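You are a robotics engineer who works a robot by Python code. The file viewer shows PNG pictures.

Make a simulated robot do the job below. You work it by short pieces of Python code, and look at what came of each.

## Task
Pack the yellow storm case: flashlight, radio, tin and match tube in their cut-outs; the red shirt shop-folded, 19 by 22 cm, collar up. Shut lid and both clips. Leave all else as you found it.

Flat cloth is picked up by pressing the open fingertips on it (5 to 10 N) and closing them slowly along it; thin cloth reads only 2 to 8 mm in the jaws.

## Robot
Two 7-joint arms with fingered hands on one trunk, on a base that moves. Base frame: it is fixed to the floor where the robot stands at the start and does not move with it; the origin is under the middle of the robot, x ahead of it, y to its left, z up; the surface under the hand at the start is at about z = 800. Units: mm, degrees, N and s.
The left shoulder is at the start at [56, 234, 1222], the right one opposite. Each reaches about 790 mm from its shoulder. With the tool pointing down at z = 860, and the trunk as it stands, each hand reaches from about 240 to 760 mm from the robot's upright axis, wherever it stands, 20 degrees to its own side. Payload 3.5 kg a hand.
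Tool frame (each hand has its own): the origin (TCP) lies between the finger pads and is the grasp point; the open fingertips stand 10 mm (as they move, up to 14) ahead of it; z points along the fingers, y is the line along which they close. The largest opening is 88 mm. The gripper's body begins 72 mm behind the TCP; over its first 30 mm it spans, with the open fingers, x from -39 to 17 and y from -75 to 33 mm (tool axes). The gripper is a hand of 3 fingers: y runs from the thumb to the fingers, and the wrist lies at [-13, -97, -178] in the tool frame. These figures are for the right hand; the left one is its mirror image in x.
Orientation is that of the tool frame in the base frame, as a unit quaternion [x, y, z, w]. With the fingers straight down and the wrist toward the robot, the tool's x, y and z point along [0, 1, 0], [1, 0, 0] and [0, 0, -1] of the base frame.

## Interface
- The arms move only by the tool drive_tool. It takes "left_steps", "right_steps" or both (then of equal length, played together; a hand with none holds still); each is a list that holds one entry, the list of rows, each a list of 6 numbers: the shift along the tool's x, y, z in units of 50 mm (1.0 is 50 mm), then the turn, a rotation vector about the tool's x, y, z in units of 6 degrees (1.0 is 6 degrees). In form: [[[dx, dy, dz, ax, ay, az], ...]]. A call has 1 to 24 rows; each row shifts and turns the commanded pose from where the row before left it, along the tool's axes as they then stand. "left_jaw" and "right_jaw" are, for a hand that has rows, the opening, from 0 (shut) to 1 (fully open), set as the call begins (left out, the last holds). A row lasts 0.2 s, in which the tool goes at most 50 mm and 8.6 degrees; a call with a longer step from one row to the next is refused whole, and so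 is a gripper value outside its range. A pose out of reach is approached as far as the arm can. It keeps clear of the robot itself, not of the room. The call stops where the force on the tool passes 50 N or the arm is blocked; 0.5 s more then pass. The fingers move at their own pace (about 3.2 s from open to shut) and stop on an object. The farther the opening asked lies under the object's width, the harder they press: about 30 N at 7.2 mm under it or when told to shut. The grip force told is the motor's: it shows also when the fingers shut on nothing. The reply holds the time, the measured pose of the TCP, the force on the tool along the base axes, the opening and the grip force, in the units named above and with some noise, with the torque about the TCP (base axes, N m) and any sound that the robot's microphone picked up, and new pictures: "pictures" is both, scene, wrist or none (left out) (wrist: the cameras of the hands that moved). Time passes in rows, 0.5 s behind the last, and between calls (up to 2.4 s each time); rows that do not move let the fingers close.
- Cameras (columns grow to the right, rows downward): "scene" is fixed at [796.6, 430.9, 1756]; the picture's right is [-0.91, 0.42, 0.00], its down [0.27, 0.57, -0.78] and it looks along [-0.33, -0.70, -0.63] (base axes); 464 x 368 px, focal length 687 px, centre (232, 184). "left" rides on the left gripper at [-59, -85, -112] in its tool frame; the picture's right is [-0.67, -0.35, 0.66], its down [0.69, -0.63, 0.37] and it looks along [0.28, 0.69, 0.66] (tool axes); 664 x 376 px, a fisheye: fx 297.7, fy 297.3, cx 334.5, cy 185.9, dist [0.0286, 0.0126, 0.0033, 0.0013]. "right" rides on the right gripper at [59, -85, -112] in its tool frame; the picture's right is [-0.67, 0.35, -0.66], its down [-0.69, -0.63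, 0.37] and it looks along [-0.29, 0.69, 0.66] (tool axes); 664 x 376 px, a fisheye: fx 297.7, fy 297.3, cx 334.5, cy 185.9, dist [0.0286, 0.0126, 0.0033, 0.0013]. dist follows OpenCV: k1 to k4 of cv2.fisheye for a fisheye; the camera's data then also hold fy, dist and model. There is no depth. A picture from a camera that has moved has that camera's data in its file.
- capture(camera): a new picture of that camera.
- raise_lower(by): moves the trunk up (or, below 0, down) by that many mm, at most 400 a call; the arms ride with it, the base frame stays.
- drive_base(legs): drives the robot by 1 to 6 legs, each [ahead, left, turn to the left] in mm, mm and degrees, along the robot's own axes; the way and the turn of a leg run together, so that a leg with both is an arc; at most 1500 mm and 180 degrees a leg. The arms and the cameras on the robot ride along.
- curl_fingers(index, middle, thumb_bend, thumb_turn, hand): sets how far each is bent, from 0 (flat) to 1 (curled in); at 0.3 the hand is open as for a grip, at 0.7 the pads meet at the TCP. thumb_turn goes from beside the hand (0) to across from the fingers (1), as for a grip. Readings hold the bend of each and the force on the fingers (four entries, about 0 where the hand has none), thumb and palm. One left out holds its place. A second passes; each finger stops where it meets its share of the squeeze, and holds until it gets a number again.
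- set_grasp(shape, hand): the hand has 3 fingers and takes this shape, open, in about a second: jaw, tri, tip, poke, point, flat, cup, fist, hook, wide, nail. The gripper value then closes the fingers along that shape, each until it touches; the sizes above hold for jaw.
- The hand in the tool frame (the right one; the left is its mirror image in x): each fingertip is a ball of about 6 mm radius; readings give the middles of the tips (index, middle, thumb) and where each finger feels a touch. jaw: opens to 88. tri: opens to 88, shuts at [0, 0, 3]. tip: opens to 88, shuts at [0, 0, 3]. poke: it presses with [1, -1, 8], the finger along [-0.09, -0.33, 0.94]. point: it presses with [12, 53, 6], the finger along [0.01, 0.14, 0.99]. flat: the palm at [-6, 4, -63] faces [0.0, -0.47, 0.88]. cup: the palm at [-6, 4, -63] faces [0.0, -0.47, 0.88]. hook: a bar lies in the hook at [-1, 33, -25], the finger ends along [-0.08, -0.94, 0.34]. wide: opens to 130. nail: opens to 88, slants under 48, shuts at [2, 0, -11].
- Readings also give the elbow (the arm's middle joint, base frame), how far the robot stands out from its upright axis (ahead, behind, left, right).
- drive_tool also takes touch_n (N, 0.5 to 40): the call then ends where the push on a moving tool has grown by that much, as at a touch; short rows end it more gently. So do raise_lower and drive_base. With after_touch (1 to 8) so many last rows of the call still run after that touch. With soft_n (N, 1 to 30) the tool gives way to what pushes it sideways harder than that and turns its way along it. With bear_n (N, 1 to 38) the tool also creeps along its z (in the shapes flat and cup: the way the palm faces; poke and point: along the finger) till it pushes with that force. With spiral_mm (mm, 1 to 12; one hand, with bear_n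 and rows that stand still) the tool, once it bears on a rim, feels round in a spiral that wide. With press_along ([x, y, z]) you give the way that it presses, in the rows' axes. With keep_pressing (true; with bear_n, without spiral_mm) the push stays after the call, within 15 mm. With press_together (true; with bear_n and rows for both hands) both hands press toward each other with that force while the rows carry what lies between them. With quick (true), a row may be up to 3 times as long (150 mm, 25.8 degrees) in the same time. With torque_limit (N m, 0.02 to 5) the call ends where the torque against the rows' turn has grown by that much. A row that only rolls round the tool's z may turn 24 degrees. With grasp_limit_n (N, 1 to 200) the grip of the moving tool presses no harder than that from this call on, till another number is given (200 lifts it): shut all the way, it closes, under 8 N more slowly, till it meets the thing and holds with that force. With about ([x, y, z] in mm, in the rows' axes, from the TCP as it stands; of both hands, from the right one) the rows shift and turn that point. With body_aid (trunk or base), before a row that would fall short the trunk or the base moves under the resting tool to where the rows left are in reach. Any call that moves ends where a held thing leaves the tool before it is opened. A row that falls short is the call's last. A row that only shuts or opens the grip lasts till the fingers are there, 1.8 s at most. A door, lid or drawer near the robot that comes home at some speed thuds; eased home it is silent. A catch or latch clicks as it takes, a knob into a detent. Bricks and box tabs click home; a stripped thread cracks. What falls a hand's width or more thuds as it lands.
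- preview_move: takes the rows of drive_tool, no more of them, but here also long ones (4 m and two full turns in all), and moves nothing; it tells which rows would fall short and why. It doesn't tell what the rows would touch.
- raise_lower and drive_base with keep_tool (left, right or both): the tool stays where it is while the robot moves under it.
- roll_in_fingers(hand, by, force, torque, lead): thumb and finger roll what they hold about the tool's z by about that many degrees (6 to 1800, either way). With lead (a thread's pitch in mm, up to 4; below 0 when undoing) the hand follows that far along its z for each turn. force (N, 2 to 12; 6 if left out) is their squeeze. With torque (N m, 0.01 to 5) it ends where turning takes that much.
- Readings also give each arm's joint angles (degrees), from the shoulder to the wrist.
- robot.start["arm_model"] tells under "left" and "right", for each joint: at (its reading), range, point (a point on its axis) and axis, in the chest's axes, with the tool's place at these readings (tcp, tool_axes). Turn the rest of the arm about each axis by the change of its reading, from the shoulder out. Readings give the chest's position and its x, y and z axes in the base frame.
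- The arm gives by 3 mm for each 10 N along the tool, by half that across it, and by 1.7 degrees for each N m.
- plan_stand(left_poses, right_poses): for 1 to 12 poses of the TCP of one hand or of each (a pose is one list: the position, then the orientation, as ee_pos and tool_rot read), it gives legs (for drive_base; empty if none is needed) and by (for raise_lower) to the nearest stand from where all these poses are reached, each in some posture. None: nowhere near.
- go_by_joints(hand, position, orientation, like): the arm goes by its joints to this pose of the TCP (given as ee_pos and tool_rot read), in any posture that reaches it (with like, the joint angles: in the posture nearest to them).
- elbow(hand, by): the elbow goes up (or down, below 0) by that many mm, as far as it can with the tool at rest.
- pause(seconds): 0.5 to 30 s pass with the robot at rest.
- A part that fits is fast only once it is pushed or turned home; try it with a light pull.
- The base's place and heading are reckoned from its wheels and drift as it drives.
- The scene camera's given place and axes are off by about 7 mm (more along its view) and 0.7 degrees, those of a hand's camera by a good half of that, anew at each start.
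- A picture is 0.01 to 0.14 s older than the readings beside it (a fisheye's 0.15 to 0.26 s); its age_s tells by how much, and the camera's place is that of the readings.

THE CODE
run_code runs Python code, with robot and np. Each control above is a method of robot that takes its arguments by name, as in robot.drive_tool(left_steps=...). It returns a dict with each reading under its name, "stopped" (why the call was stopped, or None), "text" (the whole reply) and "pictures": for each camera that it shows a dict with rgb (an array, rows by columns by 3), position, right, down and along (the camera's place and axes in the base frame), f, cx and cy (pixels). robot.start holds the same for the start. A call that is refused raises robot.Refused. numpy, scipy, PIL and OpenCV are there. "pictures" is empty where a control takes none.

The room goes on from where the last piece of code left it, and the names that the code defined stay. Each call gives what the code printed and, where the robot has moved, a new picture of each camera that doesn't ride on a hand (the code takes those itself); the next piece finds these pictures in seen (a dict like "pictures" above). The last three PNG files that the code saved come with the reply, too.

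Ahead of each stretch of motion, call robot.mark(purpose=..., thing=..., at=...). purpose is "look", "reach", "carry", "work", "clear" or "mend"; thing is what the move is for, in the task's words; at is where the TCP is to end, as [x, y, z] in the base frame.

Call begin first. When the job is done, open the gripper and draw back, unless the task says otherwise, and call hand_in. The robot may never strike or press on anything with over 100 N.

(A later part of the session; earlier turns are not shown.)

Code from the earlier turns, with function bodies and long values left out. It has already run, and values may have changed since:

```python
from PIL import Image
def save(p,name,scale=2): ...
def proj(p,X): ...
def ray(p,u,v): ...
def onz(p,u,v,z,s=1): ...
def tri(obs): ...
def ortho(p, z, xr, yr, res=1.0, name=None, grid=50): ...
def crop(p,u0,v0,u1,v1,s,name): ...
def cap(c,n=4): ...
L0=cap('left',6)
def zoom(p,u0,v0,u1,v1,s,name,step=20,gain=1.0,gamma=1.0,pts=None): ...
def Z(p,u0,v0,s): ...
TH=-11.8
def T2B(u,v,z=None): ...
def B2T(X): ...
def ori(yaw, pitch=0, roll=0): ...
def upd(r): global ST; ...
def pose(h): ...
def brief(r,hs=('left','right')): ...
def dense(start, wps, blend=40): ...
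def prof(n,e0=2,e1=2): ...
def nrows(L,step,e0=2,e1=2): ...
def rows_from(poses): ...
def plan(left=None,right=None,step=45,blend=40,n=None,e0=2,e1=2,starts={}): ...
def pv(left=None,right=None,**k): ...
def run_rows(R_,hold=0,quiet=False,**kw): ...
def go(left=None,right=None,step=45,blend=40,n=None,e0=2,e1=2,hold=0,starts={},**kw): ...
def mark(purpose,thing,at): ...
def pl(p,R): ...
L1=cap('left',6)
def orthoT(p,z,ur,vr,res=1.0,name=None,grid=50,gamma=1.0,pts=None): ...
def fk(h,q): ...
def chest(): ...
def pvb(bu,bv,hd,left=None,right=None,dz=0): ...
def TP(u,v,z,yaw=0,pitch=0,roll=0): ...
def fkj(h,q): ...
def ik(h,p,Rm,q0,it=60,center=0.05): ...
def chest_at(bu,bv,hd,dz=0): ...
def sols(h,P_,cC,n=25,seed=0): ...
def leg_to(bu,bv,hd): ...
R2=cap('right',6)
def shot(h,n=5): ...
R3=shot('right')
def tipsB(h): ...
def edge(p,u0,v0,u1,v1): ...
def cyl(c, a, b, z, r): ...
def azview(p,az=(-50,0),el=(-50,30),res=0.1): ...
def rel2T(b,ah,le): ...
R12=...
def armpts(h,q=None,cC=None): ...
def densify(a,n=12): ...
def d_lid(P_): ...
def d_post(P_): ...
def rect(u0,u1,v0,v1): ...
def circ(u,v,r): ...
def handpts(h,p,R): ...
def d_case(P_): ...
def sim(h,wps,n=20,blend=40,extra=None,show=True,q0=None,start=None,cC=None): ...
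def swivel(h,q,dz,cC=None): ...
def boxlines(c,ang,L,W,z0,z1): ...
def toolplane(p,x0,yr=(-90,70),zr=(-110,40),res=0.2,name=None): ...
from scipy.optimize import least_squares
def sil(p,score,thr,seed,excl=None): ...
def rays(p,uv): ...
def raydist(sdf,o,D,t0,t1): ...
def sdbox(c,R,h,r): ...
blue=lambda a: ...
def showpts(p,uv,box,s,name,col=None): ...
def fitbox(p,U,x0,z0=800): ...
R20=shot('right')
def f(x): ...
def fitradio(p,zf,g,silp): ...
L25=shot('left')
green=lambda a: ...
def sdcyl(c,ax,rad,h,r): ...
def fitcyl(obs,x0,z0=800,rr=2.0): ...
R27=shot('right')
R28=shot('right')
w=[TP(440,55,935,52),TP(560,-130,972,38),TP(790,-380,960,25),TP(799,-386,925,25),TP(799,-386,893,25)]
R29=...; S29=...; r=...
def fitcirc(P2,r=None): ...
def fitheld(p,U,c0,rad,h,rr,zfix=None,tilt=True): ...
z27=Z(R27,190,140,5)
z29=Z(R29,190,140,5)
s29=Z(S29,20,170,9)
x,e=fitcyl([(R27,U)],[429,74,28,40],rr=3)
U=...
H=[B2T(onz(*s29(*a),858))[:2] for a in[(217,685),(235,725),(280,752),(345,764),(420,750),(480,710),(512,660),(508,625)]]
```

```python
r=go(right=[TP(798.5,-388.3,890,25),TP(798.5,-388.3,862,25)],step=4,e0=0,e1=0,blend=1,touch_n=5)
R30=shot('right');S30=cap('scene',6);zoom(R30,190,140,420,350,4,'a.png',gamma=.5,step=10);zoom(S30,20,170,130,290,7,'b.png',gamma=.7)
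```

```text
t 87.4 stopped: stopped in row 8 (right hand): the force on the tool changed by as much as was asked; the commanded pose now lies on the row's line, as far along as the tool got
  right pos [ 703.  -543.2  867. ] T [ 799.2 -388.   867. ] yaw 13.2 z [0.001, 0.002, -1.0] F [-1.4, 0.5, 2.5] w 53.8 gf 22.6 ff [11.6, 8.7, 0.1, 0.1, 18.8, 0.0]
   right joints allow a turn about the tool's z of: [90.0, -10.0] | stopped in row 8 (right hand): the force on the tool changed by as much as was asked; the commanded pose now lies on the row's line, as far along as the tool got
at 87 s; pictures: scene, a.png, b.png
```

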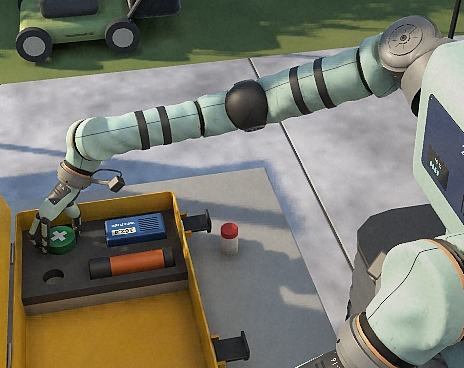

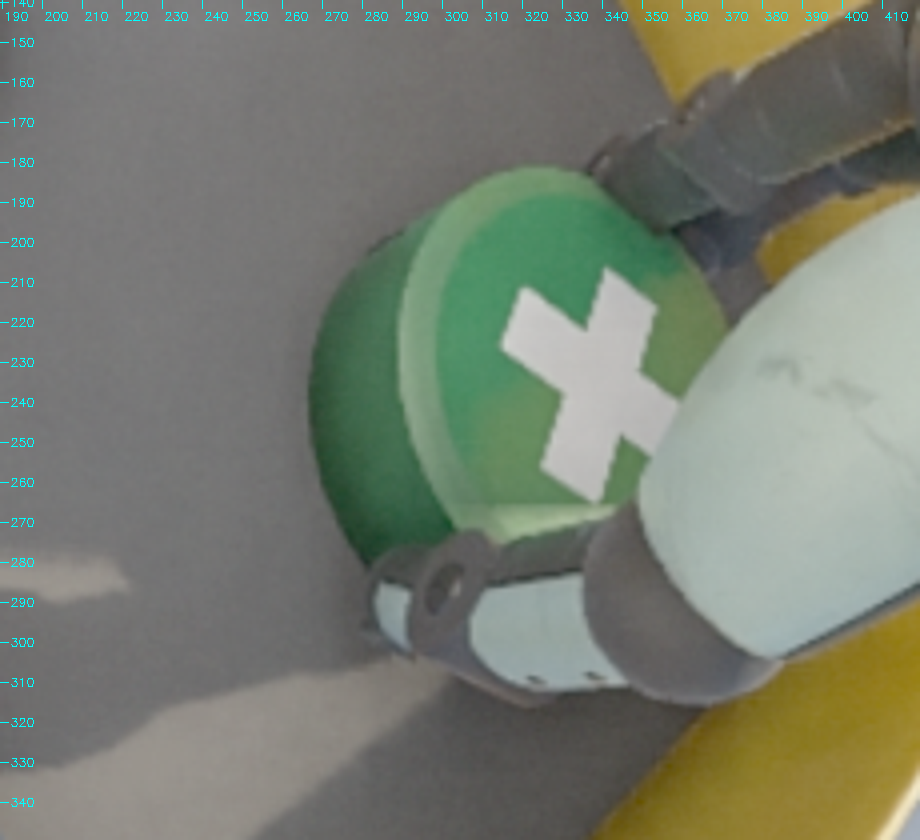

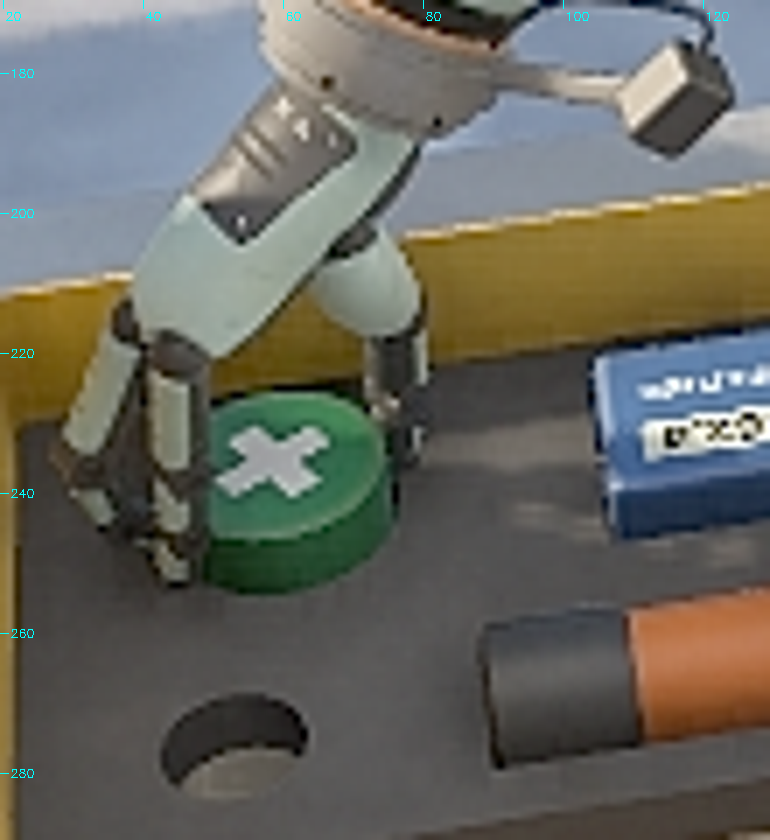

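```python
mark('clear','tin',T2B(799,-388,868))
r=go(right=[TP(799,-388.2,868.5,25)],n=1,hold=2,right_jaw=0.78)
zoom(R2,80,60,220,180,8,'a.png',gamma=.6,step=10)
zoom(R20,80,0,280,130,6,'b.png',gamma=.6,step=10)
orthoT(R12,860,(430,600),(-440,-300),0.2,'c.png',10,.6)
```

```text
t 88.5 stopped: None
  right pos [ 702.4 -543.7  867. ] T [ 798.7 -388.6  867. ] yaw 13.2 z [-0.0, 0.003, -1.0] F [-1.2, -0.8, 0.5] w 71.4 gf 0.0 ff [0.0, 0.0, 0.0, 0.1, 0.0, 0.1]
   right joints allow a turn about the tool's z of: [90.0, -10.0]
at 88 s; pictures: scene, a.png, b.png, c.png
```

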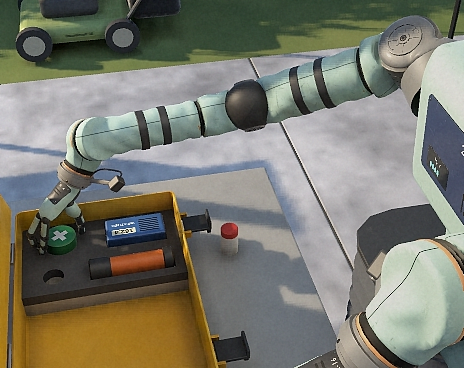

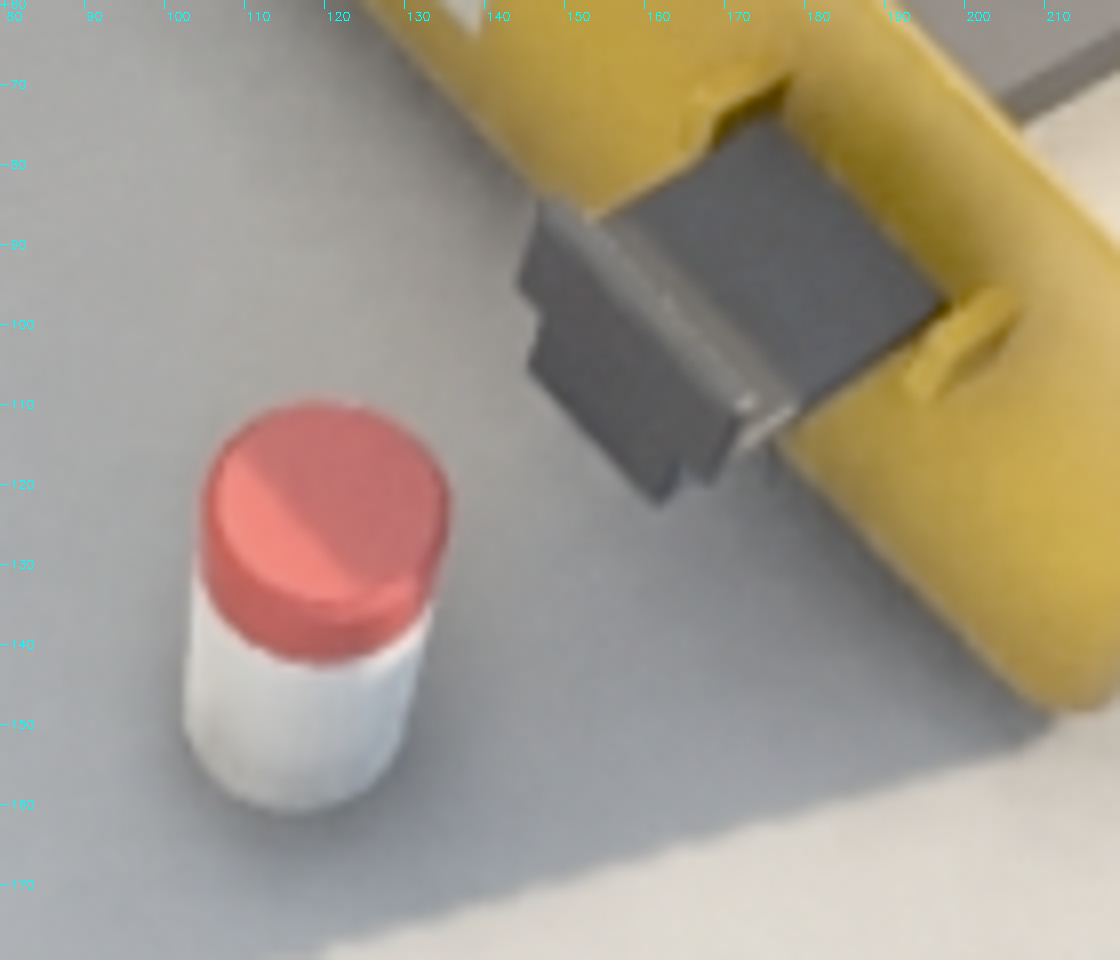

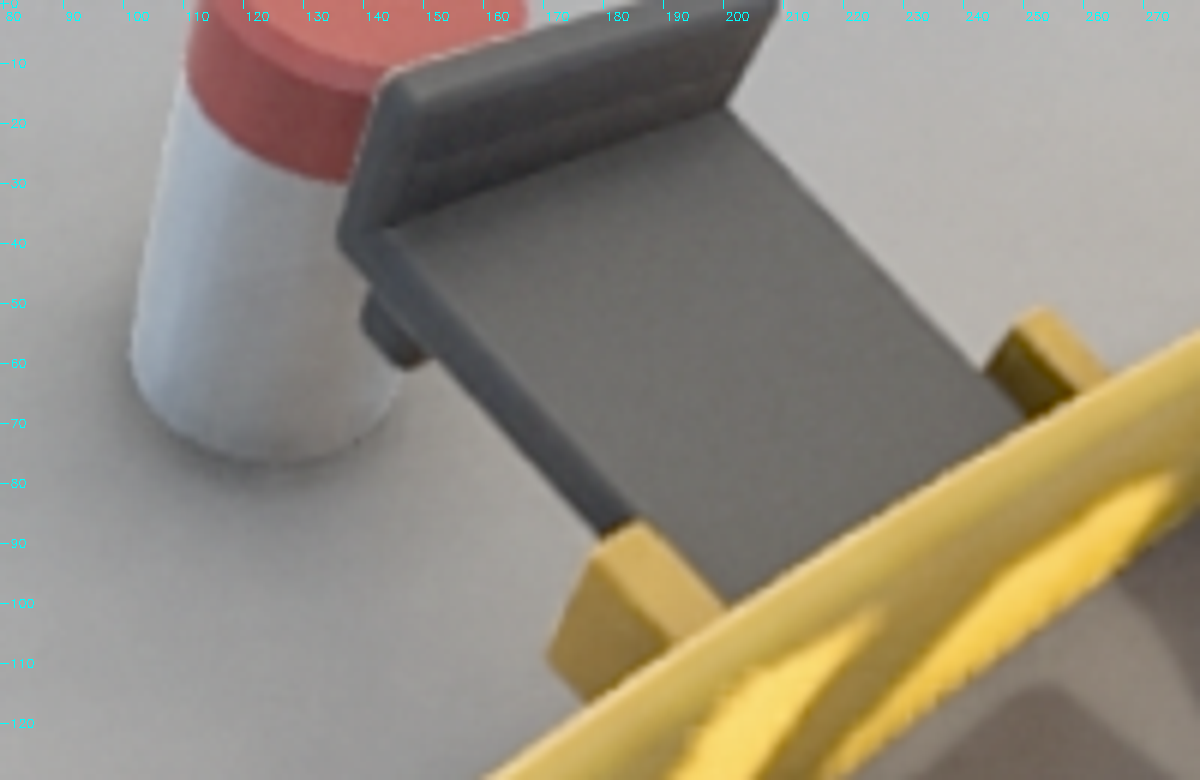

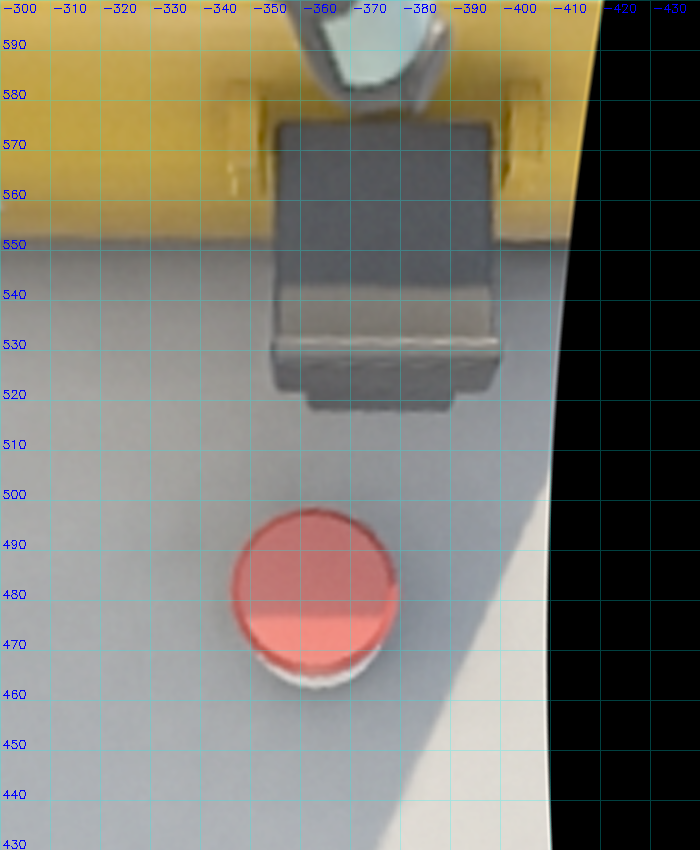

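```python
z2=Z(R2,80,60,8)
U=np.array([z2(*a)[1:] for a in[(320,398),(400,420),(443,465),(452,510),(435,600),(410,705),(380,778),(300,812),(225,785),(186,715),(195,580),(203,495),(240,425)]])
xm,e=fitcyl([(R2,U)],[482,-363,16,58],rr=1.5);print(xm,e)
w=[TP(797,-388,935,25),TP(620,-375,965,42),TP(495,-363,935,60),TP(486,-361,895,62)]
o=sim('right',w,8,50);r=pv(right=w+[TP(486,-361,840,62)],n=24,blend=50)
if 'every row' in r['text']:
    mark('reach','match tube',T2B(486,-361,840))
    r=go(right=w,step=42,blend=50,e1=2,hold=1)
    R31=shot('right');zoom(R31,190,170,400,376,5,'a.png',gamma=.6,step=10)
```

```text
[ 483.5 -361.9   17.    58.5] 0.09647968220619396
[ 799. -389.  867.] [ 58.  31. -25.  39.  78. -62. -11.] e0 elb [ 431. -436. 1080.] arm-lid 167 post 585 | hand-lid 31 case 0
[ 795. -388.  917.] [ 58.  36. -24.  50.  79. -71.  -1.] e0 elb [ 426. -457. 1088.] arm-lid 183 post 589 | hand-lid 44 case 11
[ 761. -385.  941.] [ 52.  41. -23.  66.  83. -78.   6.] e0 elb [ 401. -489. 1079.] arm-lid 220 post 614 | hand-lid 83 case 35
[ 710. -382.  950.] [ 44.  47. -22.  82.  88. -82.  11.] e0 elb [ 366. -524. 1069.] arm-lid 268 post 652 | hand-lid 136 case 44
[ 658. -378.  958.] [ 37.  53. -20.  95.  93. -83.  12.] e0 elb [ 331. -552. 1069.] arm-lid 316 post 692 | hand-lid 190 case 52
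[ 607. -374.  959.] [ 30.  59. -18. 106.  97. -82.  11.] e0 elb [ 296. -576. 1072.] arm-lid 361 post 731 | hand-lid 242 case 53
[ 556. -369.  950.] [ 22.  62. -15. 115. 101. -80.   6.] e0 elb [ 260. -592. 1075.] arm-lid 401 post 769 | hand-lid 293 case 44
[ 507. -364.  937.] [ 13.  65. -12. 122. 103. -77.  -1.] e0 elb [ 224. -603. 1078.] arm-lid 438 post 808 | hand-lid 343 case 42
[ 486. -361.  895.] [  8.  62. -14. 122.  99. -74.  -9.] e0 elb [ 204. -597. 1058.] arm-lid 444 post 823 | hand-lid 361 case 45
every row is in reach
right fingertips at the last pose, as now bent (base frame): [[426.0, -416.0, 836.0], [435.0, -428.0, 837.0], [375.0, -483.0, 838.0]]
t 91.3 stopped: None
  right pos [ 401.8 -451.3  895.3] T [ 485.6 -359.6  895.3] yaw 50.1 z [-0.001, -0.002, -1.0] F [-0.6, 0.1, 1.8] w 69.2 gf 0.0 ff [0.0, 0.1, 0.1, 0.1, 0.1, 0.0]
   right joints allow a turn about the tool's z of: [140.0, -240.0]
at 91 s; pictures: scene, a.png
```

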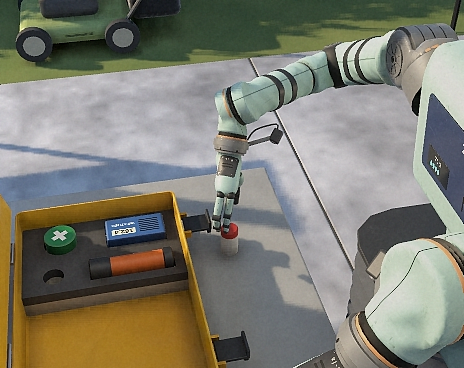

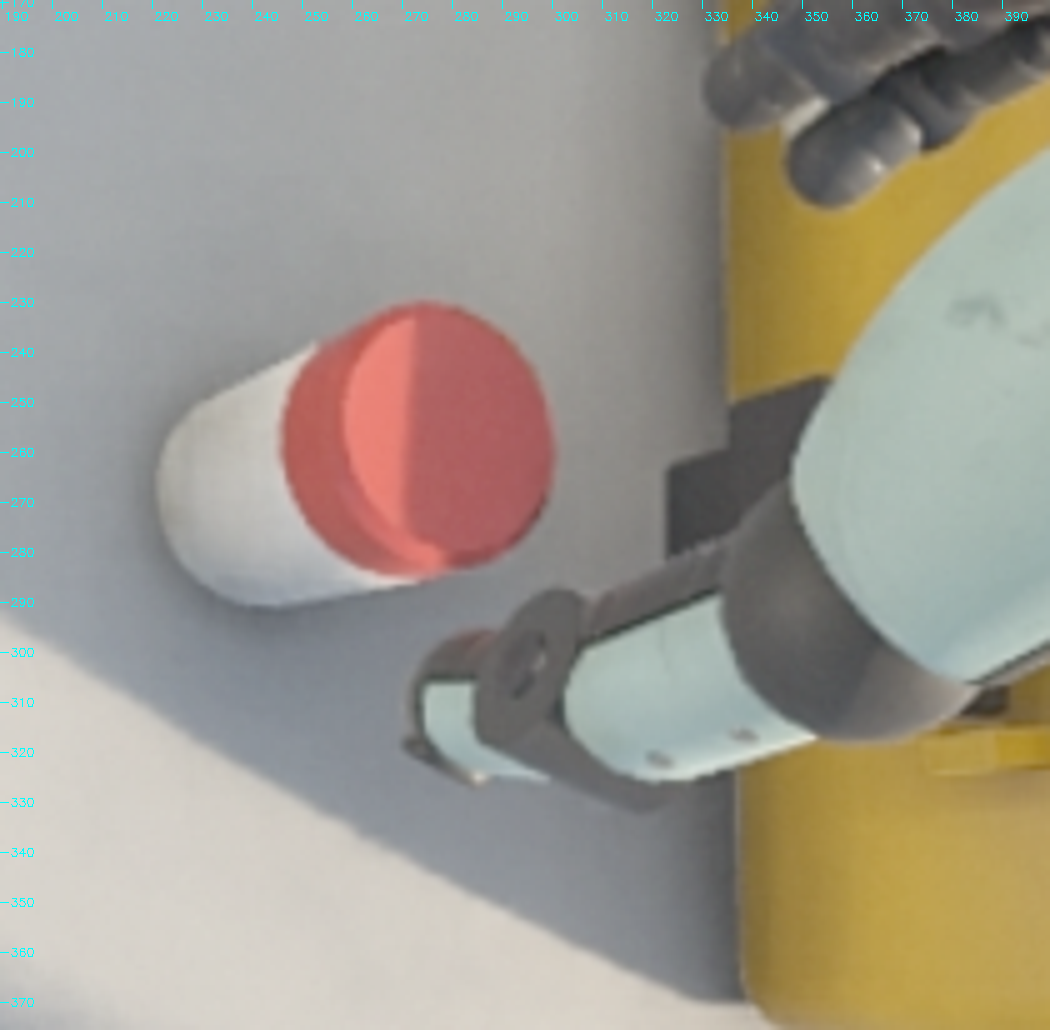

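```python
z31=Z(R31,190,170,5)
U=np.array([z31(*a)[1:] for a in[(425,299),(490,322),(538,380),(556,450),(540,520),(490,564),(400,585),(270,607),(205,585),(165,535),(156,480),(180,422),(260,372),(350,327)]])
xm,e=fitcyl([(R31,U)],[486,-361,16,58],rr=1.5);print(xm,e)
yw=65;xh=np.array([-np.sin(np.radians(yw)),np.cos(np.radians(yw))]);tc=xm[:2]+1.5*xh
w=[TP(tc[0],tc[1],872,yw),TP(tc[0],tc[1],842,yw)]
mark('reach','match tube',w[-1][0])
r=go(right=w,step=22,e0=1,e1=2,blend=12,right_jaw=0.58)
r=run_rows({'right':[[0.]*6]},right_jaw=0.0,grasp_limit_n=15)
print(r['right_fingertips'],r.get('right_touch'))
R32=shot('right');zoom(R32,210,150,420,340,5,'a.png',gamma=.6,step=10)
```

```text
[ 481.6 -361.2   16.7   55.5] 0.1269976805606703
t 92.6 stopped: None
  right pos [ 395.6 -451.5  842.4] T [ 479.6 -361.1  842.4] yaw 52.9 z [-0.001, 0.003, -1.0] F [0.3, 0.1, 2.6] w 49.3 gf 0.0 ff [0.0, 0.0, 0.0, 0.0, 0.0, 0.1]
   right joints allow a turn about the tool's z of: [130.0, -230.0]
t 94.9 stopped: None
  right pos [ 396.4 -451.6  842. ] T [ 480.4 -361.   842. ] yaw 52.8 z [-0.001, 0.003, -1.0] F [-0.4, 0.1, 1.9] w 26.9 gf 11.0 ff [6.2, 3.9, 0.0, 0.1, 10.1, 0.0]
   right joints allow a turn about the tool's z of: [130.0, -230.0]
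[[3.6, 17.3, 3.9], [-9.8, 19.7, 2.7], [0.8, -21.0, 2.2]] [[3.1, 12.7, 2.7], [-8.6, 15.6, 3.6], [-0.6, -16.9, 1.6]]
at 95 s; pictures: scene, a.png
```

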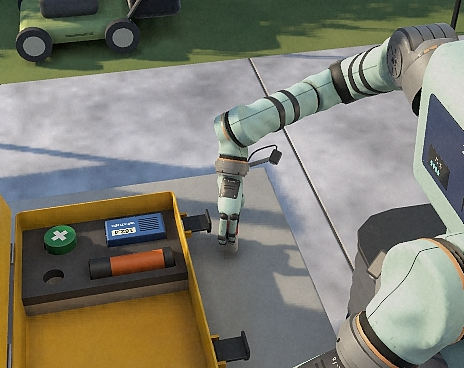

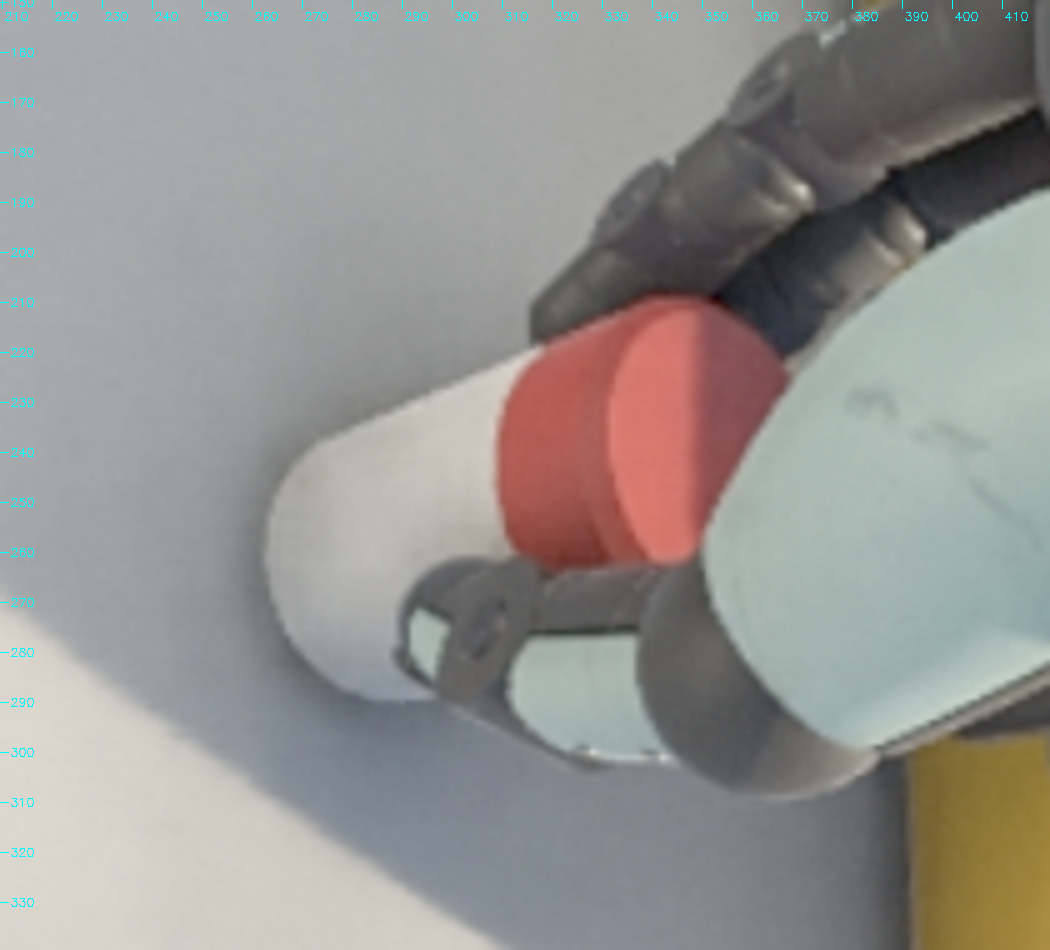

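```python
mark('carry','match tube',T2B(814,-309,879))
w=[TP(478,-360,950,62),TP(600,-335,980,45),TP(805,-310,965,20),TP(814,-308.5,935,20),TP(814,-308.5,904,20)]
r=pv(right=w,n=24,blend=40)
if 'every row' in r['text']:
    r=go(right=w,step=40,blend=40,e1=3,hold=1);print(r['right_fingertips'],r.get('right_touch'))
    R33=shot('right');S33=cap('scene',6);zoom(R33,210,150,420,340,5,'a.png',gamma=.5,step=10);zoom(S33,10,200,110,310,9,'b.png',gamma=.7)
```

```text
every row is in reach
right fingertips at the last pose, as now bent (base frame): [[750.0, -460.0, 902.0], [754.0, -474.0, 902.0], [713.0, -469.0, 903.0]]
t 99.3 stopped: None
  right pos [ 734.1 -466.6  904.5] T [ 814.  -306.6  904.5] yaw 8.6 z [-0.0, 0.003, -1.0] F [-0.4, -0.4, 0.5] w 25.8 gf 10.7 ff [5.3, 4.3, 0.0, 0.1, 9.6, 0.1]
   right joints allow a turn about the tool's z of: [70.0, -20.0]
[[5.5, 17.2, 2.6], [-8.3, 18.8, 3.2], [1.1, -21.3, 2.9]] [[2.8, 13.2, 2.8], [-9.1, 14.6, 3.1], [-0.2, -17.1, 3.3]]
at 99 s; pictures: scene, a.png, b.png
```

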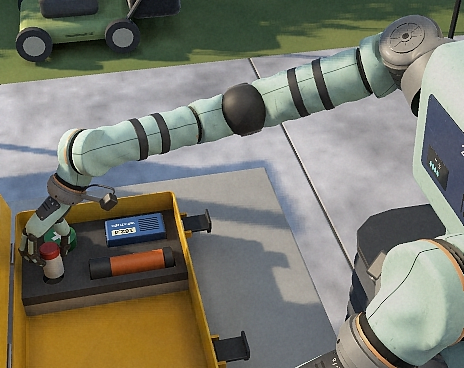

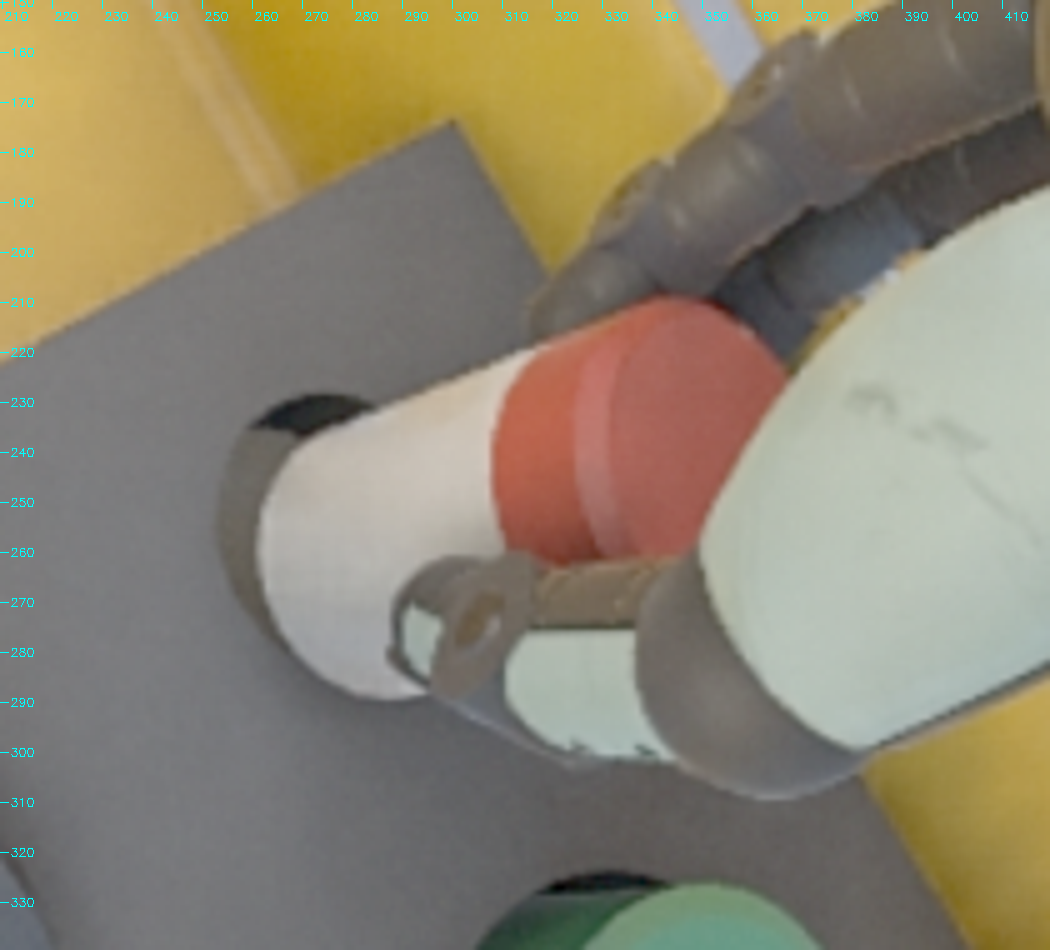

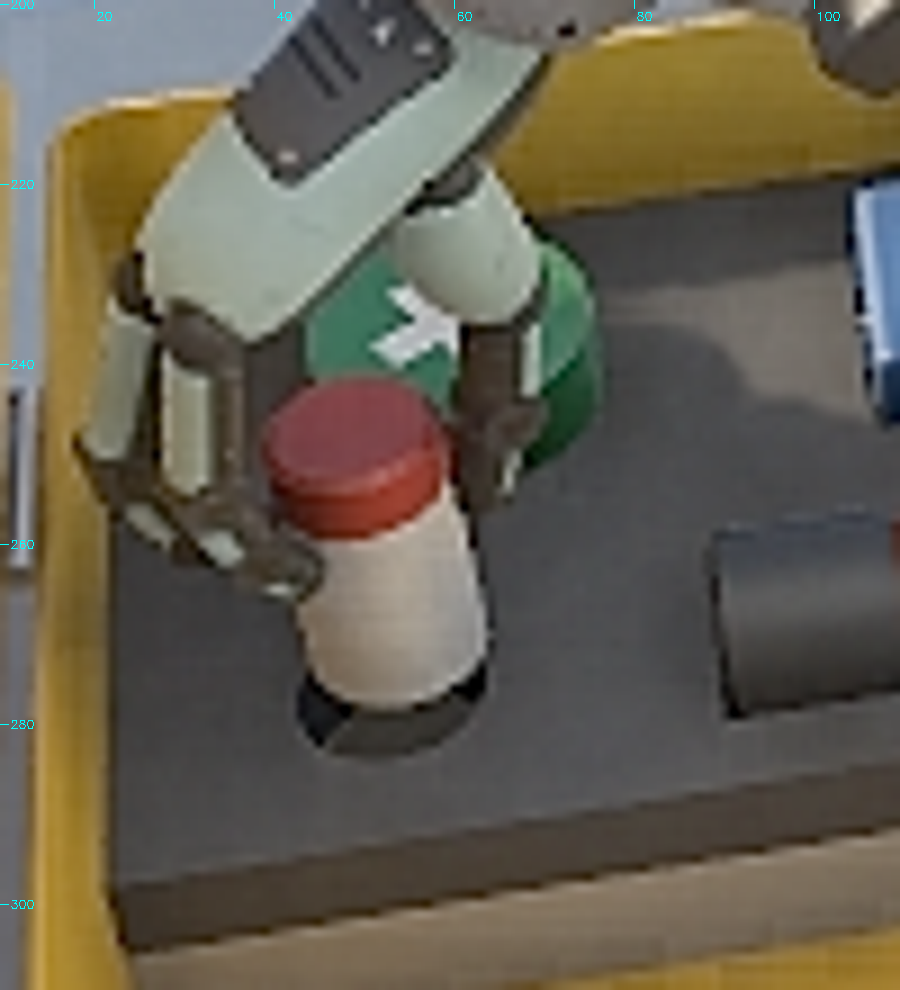

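```python
z33=Z(R33,210,150,5);s33=Z(S33,10,200,9)
U=np.array([z33(*a)[1:] for a in[(670,294),(730,315),(780,370),(600,316),(520,352),(420,392),(330,428),(280,470),(257,540),(268,610),(310,670),(385,701)]])
print(fitheld(R33,U,[812,-308,862],16.7,56,1.5,zfix=904.5-42.5))
H=[B2T(onz(*z33(*a),856))[:2] for a in[(372,406),(325,393),(280,403),(243,432),(221,485),(218,540),(235,595),(275,645)]]
print('hole',fitcirc(H),fitcirc(H,18.1))
U=np.array([s33(*a)[1:] for a in[(365,377),(300,397),(263,445),(305,625),(330,685),(390,708),(450,690),(489,640),(470,530),(430,410)]])
print('scene tube',fitheld(S33,U,[810,-312,863],16.7,56,1.5,zfix=862+2,tilt=True))
H=[B2T(onz(*s33(*a),858))[:2] for a in[(303,675),(297,712),(320,748),(375,760),(440,745),(482,705),(490,670)]]
print('scene hole',fitcirc(H),fitcirc(H,18.1))
```

```text
(array([ 811.3, -310.1,  862.1]), array([ 7.4, -2.6]), array([0.2, 0. , 0.2, 0.1, 0.1, 0.2, 0.5, 0.2, 0.1, 0.1, 0.1, 0.2, 0.1, 0.4, 0.1]))
hole (array([ 815.5, -306.3,   18.2]), np.float64(0.22216695405157694)) (array([ 815.4, -306.2]), np.float64(0.25027989493447933))
scene tube (array([ 807.4, -312.7,  864. ]), array([ 2.4, -6.2]), array([0.6, 0.4, 0.4, 0.5, 0.3, 0.5, 0.4, 0.2, 0.8, 0.6, 0. , 0.1, 0.3]))
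scene hole (array([ 811.2, -309.1,   18.9]), np.float64(0.23052054250967302)) (array([ 811.4, -308.3]), np.float64(1.160338758098625))
at 99 s; pictures: none, as the robot has not moved
```

```python
U=np.array([z33(*a)[1:] for a in[(520,352),(420,392),(330,428),(280,470),(257,540),(268,610),(310,670),(385,701)]])
cb,tl,e=fitheld(R33,U,[812,-308,862],16.5,56,1.5,zfix=904.5-42.5,tilt=False);print(cb,e)
d=np.array([815.4,-306.2])-cb[:2];print(d);d=(d+[3.9,4.0])/2
t=np.array([814,-306.6])+d
r=go(right=[TP(t[0],t[1],901.5,20.4)],n=2,e0=0,e1=0)
R34=shot('right');zoom(R34,210,150,420,340,4,'a.png',gamma=.5,step=10)
err=t-B2T(pose('right')[0])[:2];print(err)
if np.linalg.norm(err)<1.3:
    r=go(right=[TP(t[0],t[1],873,20.4)],step=4,e0=0,e1=0,touch_n=5)
    R35=shot('right');S35=cap('scene',6);zoom(R35,210,150,420,340,4,'b.png',gamma=.5,step=10);zoom(S35,10,200,110,310,7,'c.png',gamma=.7)
```

```text
[ 812.2 -310.6  862. ] [0.5 0.2 0.9 0.2 0.2 0.1 0.  0.4 0.  0.  0. ]
[3.2 4.4]
t 100.0 stopped: None
  right pos [ 738.1 -463.3  902.2] T [ 817.2 -302.6  902.2] yaw 8.5 z [-0.003, 0.003, -1.0] F [-1.5, -1.1, 0.9] w 25.8 gf 10.5 ff [5.3, 4.4, 0.0, 0.0, 9.6, 0.0]
   right joints allow a turn about the tool's z of: [70.0, -20.0]
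[0.3 0.2]
t 102.3 stopped: stopped in row 8 (right hand): the force on the tool changed by as much as was asked; the commanded pose now lies on the row's line, as far along as the tool got
  right pos [ 738.5 -462.8  878. ] T [ 817.5 -302.   878. ] yaw 8.5 z [0.006, -0.002, -1.0] F [-0.1, -0.6, 2.5] w 25.5 gf 13.2 ff [7.0, 5.9, 0.0, 0.0, 12.5, 0.0]
   right joints allow a turn about the tool's z of: [60.0, -10.0] | stopped in row 8 (right hand): the force on the tool changed by as much as was asked; the commanded pose now lies on the row's line, as far along as the tool got
at 102 s; pictures: scene, a.png, b.png, c.png
```

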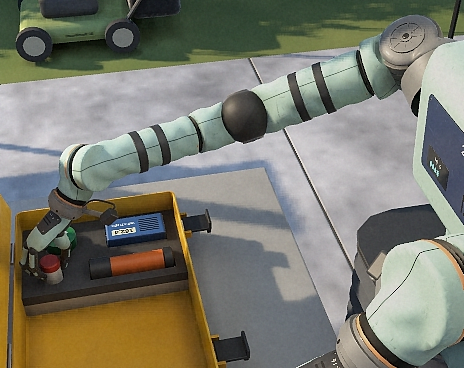

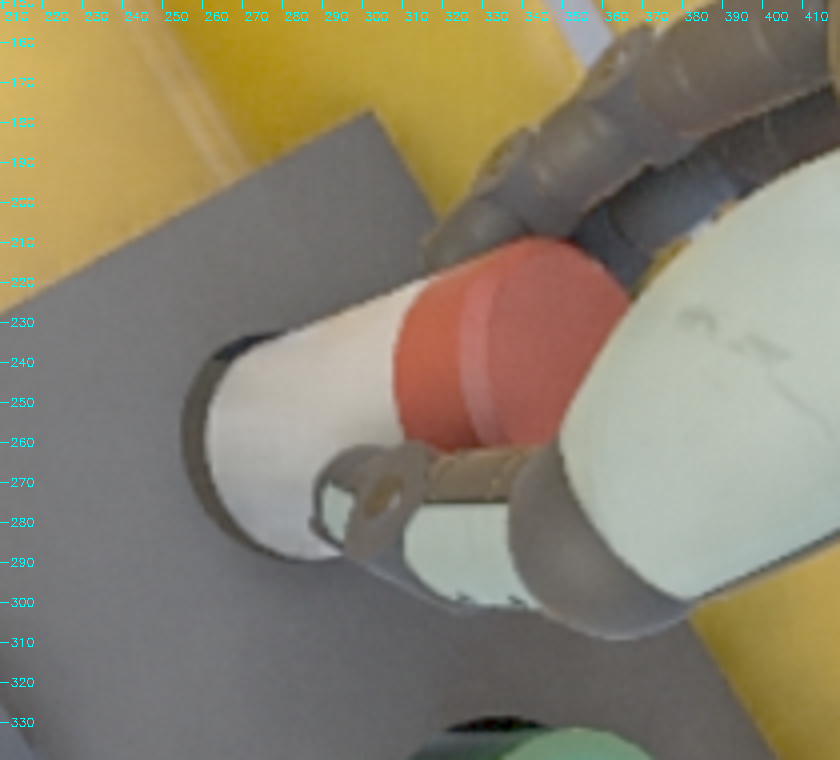

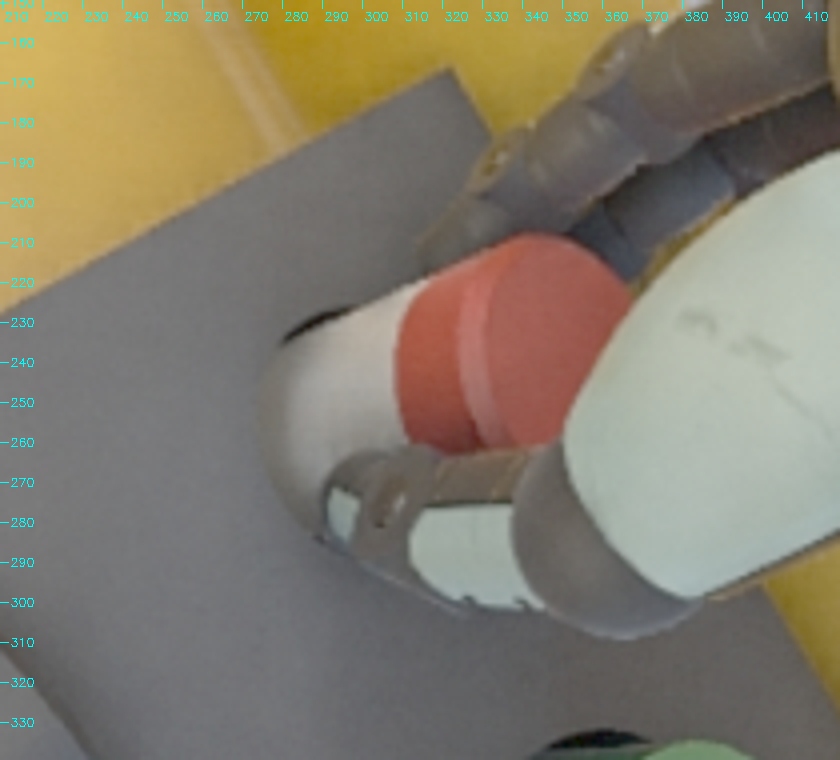

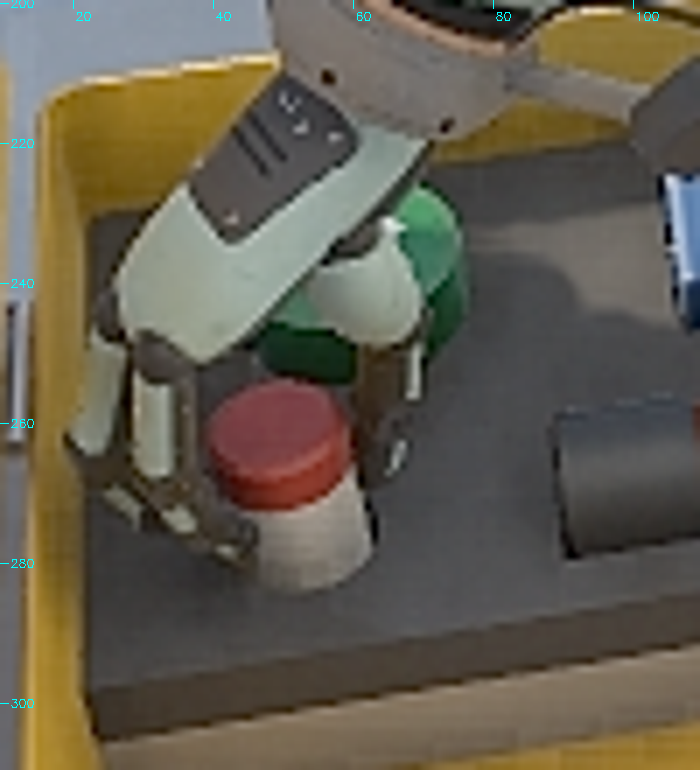

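```python
mark('clear','match tube',T2B(560,-480,1010))
r=go(right=[TP(817,-302.3,879,20.4)],n=1,hold=2,right_jaw=0.5)
w=[TP(815,-302.5,940,20),TP(700,-380,1000,10),TP(555,-480,1020,0)]
r=pv(right=w,n=16,blend=40)
if 'every row' in r['text']:
    r=go(right=w,step=45,blend=40,e0=2,e1=2);print(r['right_joint angles'],r['stands out'],B2T(r['right_elbow']),B2T(r['left_elbow']))
    S36=cap('scene',6);zoom(S36,0,180,240,330,6,'a.png',gamma=.7)
ims=[orthoT(p,800,(200,1300),(700,1700),2,None,100,.7) for p in (L0,L1,L25)]
Image.fromarray(np.hstack(ims)).save('b.png')
```

```text
t 103.4 stopped: None
  right pos [ 737.5 -463.6  878.1] T [ 816.7 -303.   878.1] yaw 8.6 z [-0.004, 0.001, -1.0] F [-1.2, -0.1, 1.8] w 41.4 gf 0.1 ff [0.0, 0.1, 0.1, 0.0, 0.1, 0.1]
   right joints allow a turn about the tool's z of: [60.0, -10.0]
every row is in reach
right fingertips at the last pose, as now bent (base frame): [[472.0, -584.0, 1017.0], [471.0, -598.0, 1017.0], [417.0, -577.0, 1017.0]]
t 106.7 stopped: None
  right pos [ 444.9 -583.5 1019.7] T [ 554.8 -480.2 1019.7] yaw -11.4 z [0.001, -0.002, -1.0] F [-0.5, -1.0, 1.0] w 42.8 gf 0.0 ff [0.0, 0.0, 0.0, 0.1, 0.0, 0.0]
   right joints allow a turn about the tool's z of: [70.0, -110.0]
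[10.8, 78.6, 0.5, 123.1, 86.4, -83.9, 60.5] [490.0, 260.0, 590.0, 600.0] [ 209.4 -630.5 1146. ] [ 300.6  419.3 1189. ]
at 107 s; pictures: scene, a.png, b.png
```

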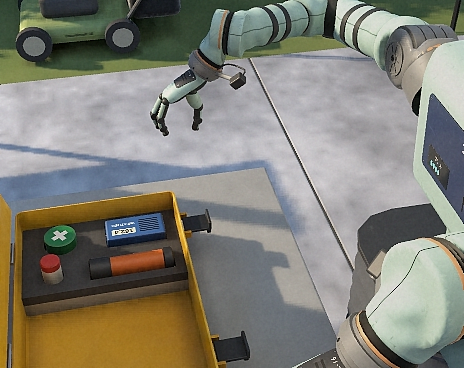

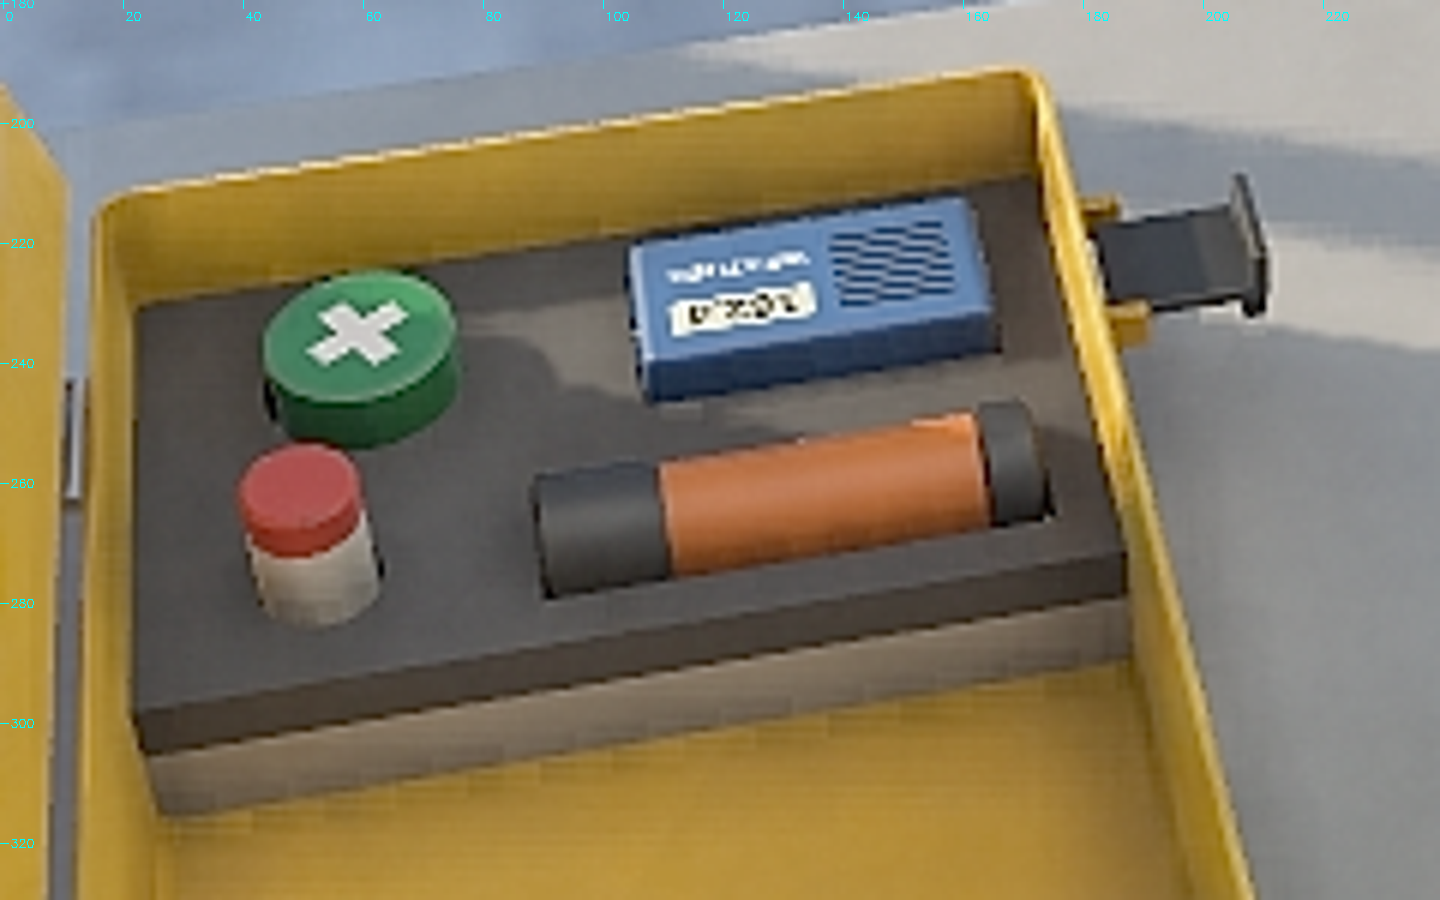

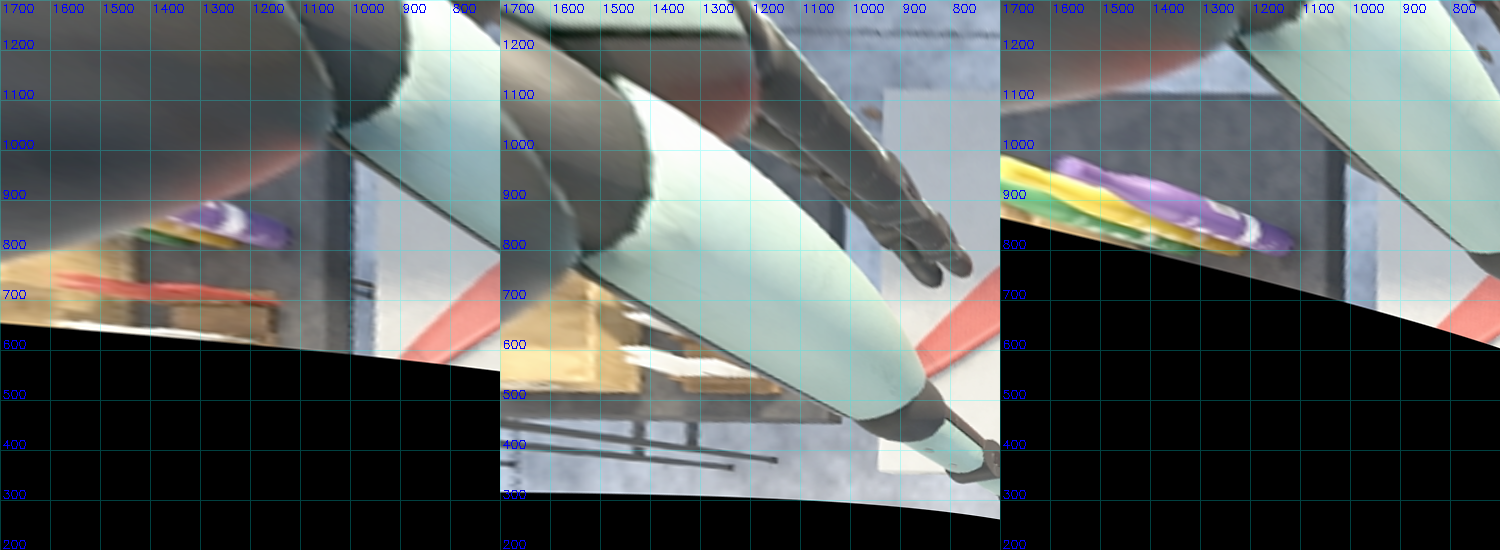

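```python
ims=[orthoT(p,790,(150,450),(-350,150),0.6,None,50,.5) for p in (R3,R27,R32)]
Image.fromarray(np.vstack(ims)).save('a.png')
for p in(R3,R27,R32): print(B2T(p['position']))
VC=463
def M(P4): return (P4[0],2*VC-P4[1],P4[2],-P4[3])
for bu in(140,155):
    b=(bu,VC,TH)
    r0=(bu+425,VC-384,1020,0);l0=(bu+436,VC+376,1200,4)
    cuff=[(560,70,900,-40),(560,70,812,-40),(555,290,1000,0),(548,500,830,40),(548,480,920,40)]
    far=[(786,300,900,45),(786,300,812,45),(786,370,880,45),(786,440,825,45),(786,430,900,45)]
    near=[(445,322,900,-60),(445,322,812,-60),(445,370,860,-60),(445,418,825,-60),(445,430,900,-60)]
    wait=(520,200,980,10)
    Rs=[r0]+cuff+[wait]*5+far+[(600,380,950,45)]+[M(x) for x in near]
    Ls=[l0]+[M((560,70,950,-40))]*5+[M(x) for x in cuff]+near+[(600,650,950,-45)]+[M(x) for x in far]
    print(bu,pvb(*b,left=[TP(*x) for x in Ls],right=[TP(*x) for x in Rs]))
```

```text
[317.9 -23.4 996.2]
[331.   38.2 942.4]
[ 390.7 -413.1  953.8]
140 every row is in reach
155 every row is in reach
at 107 s; pictures: scene, a.png
```

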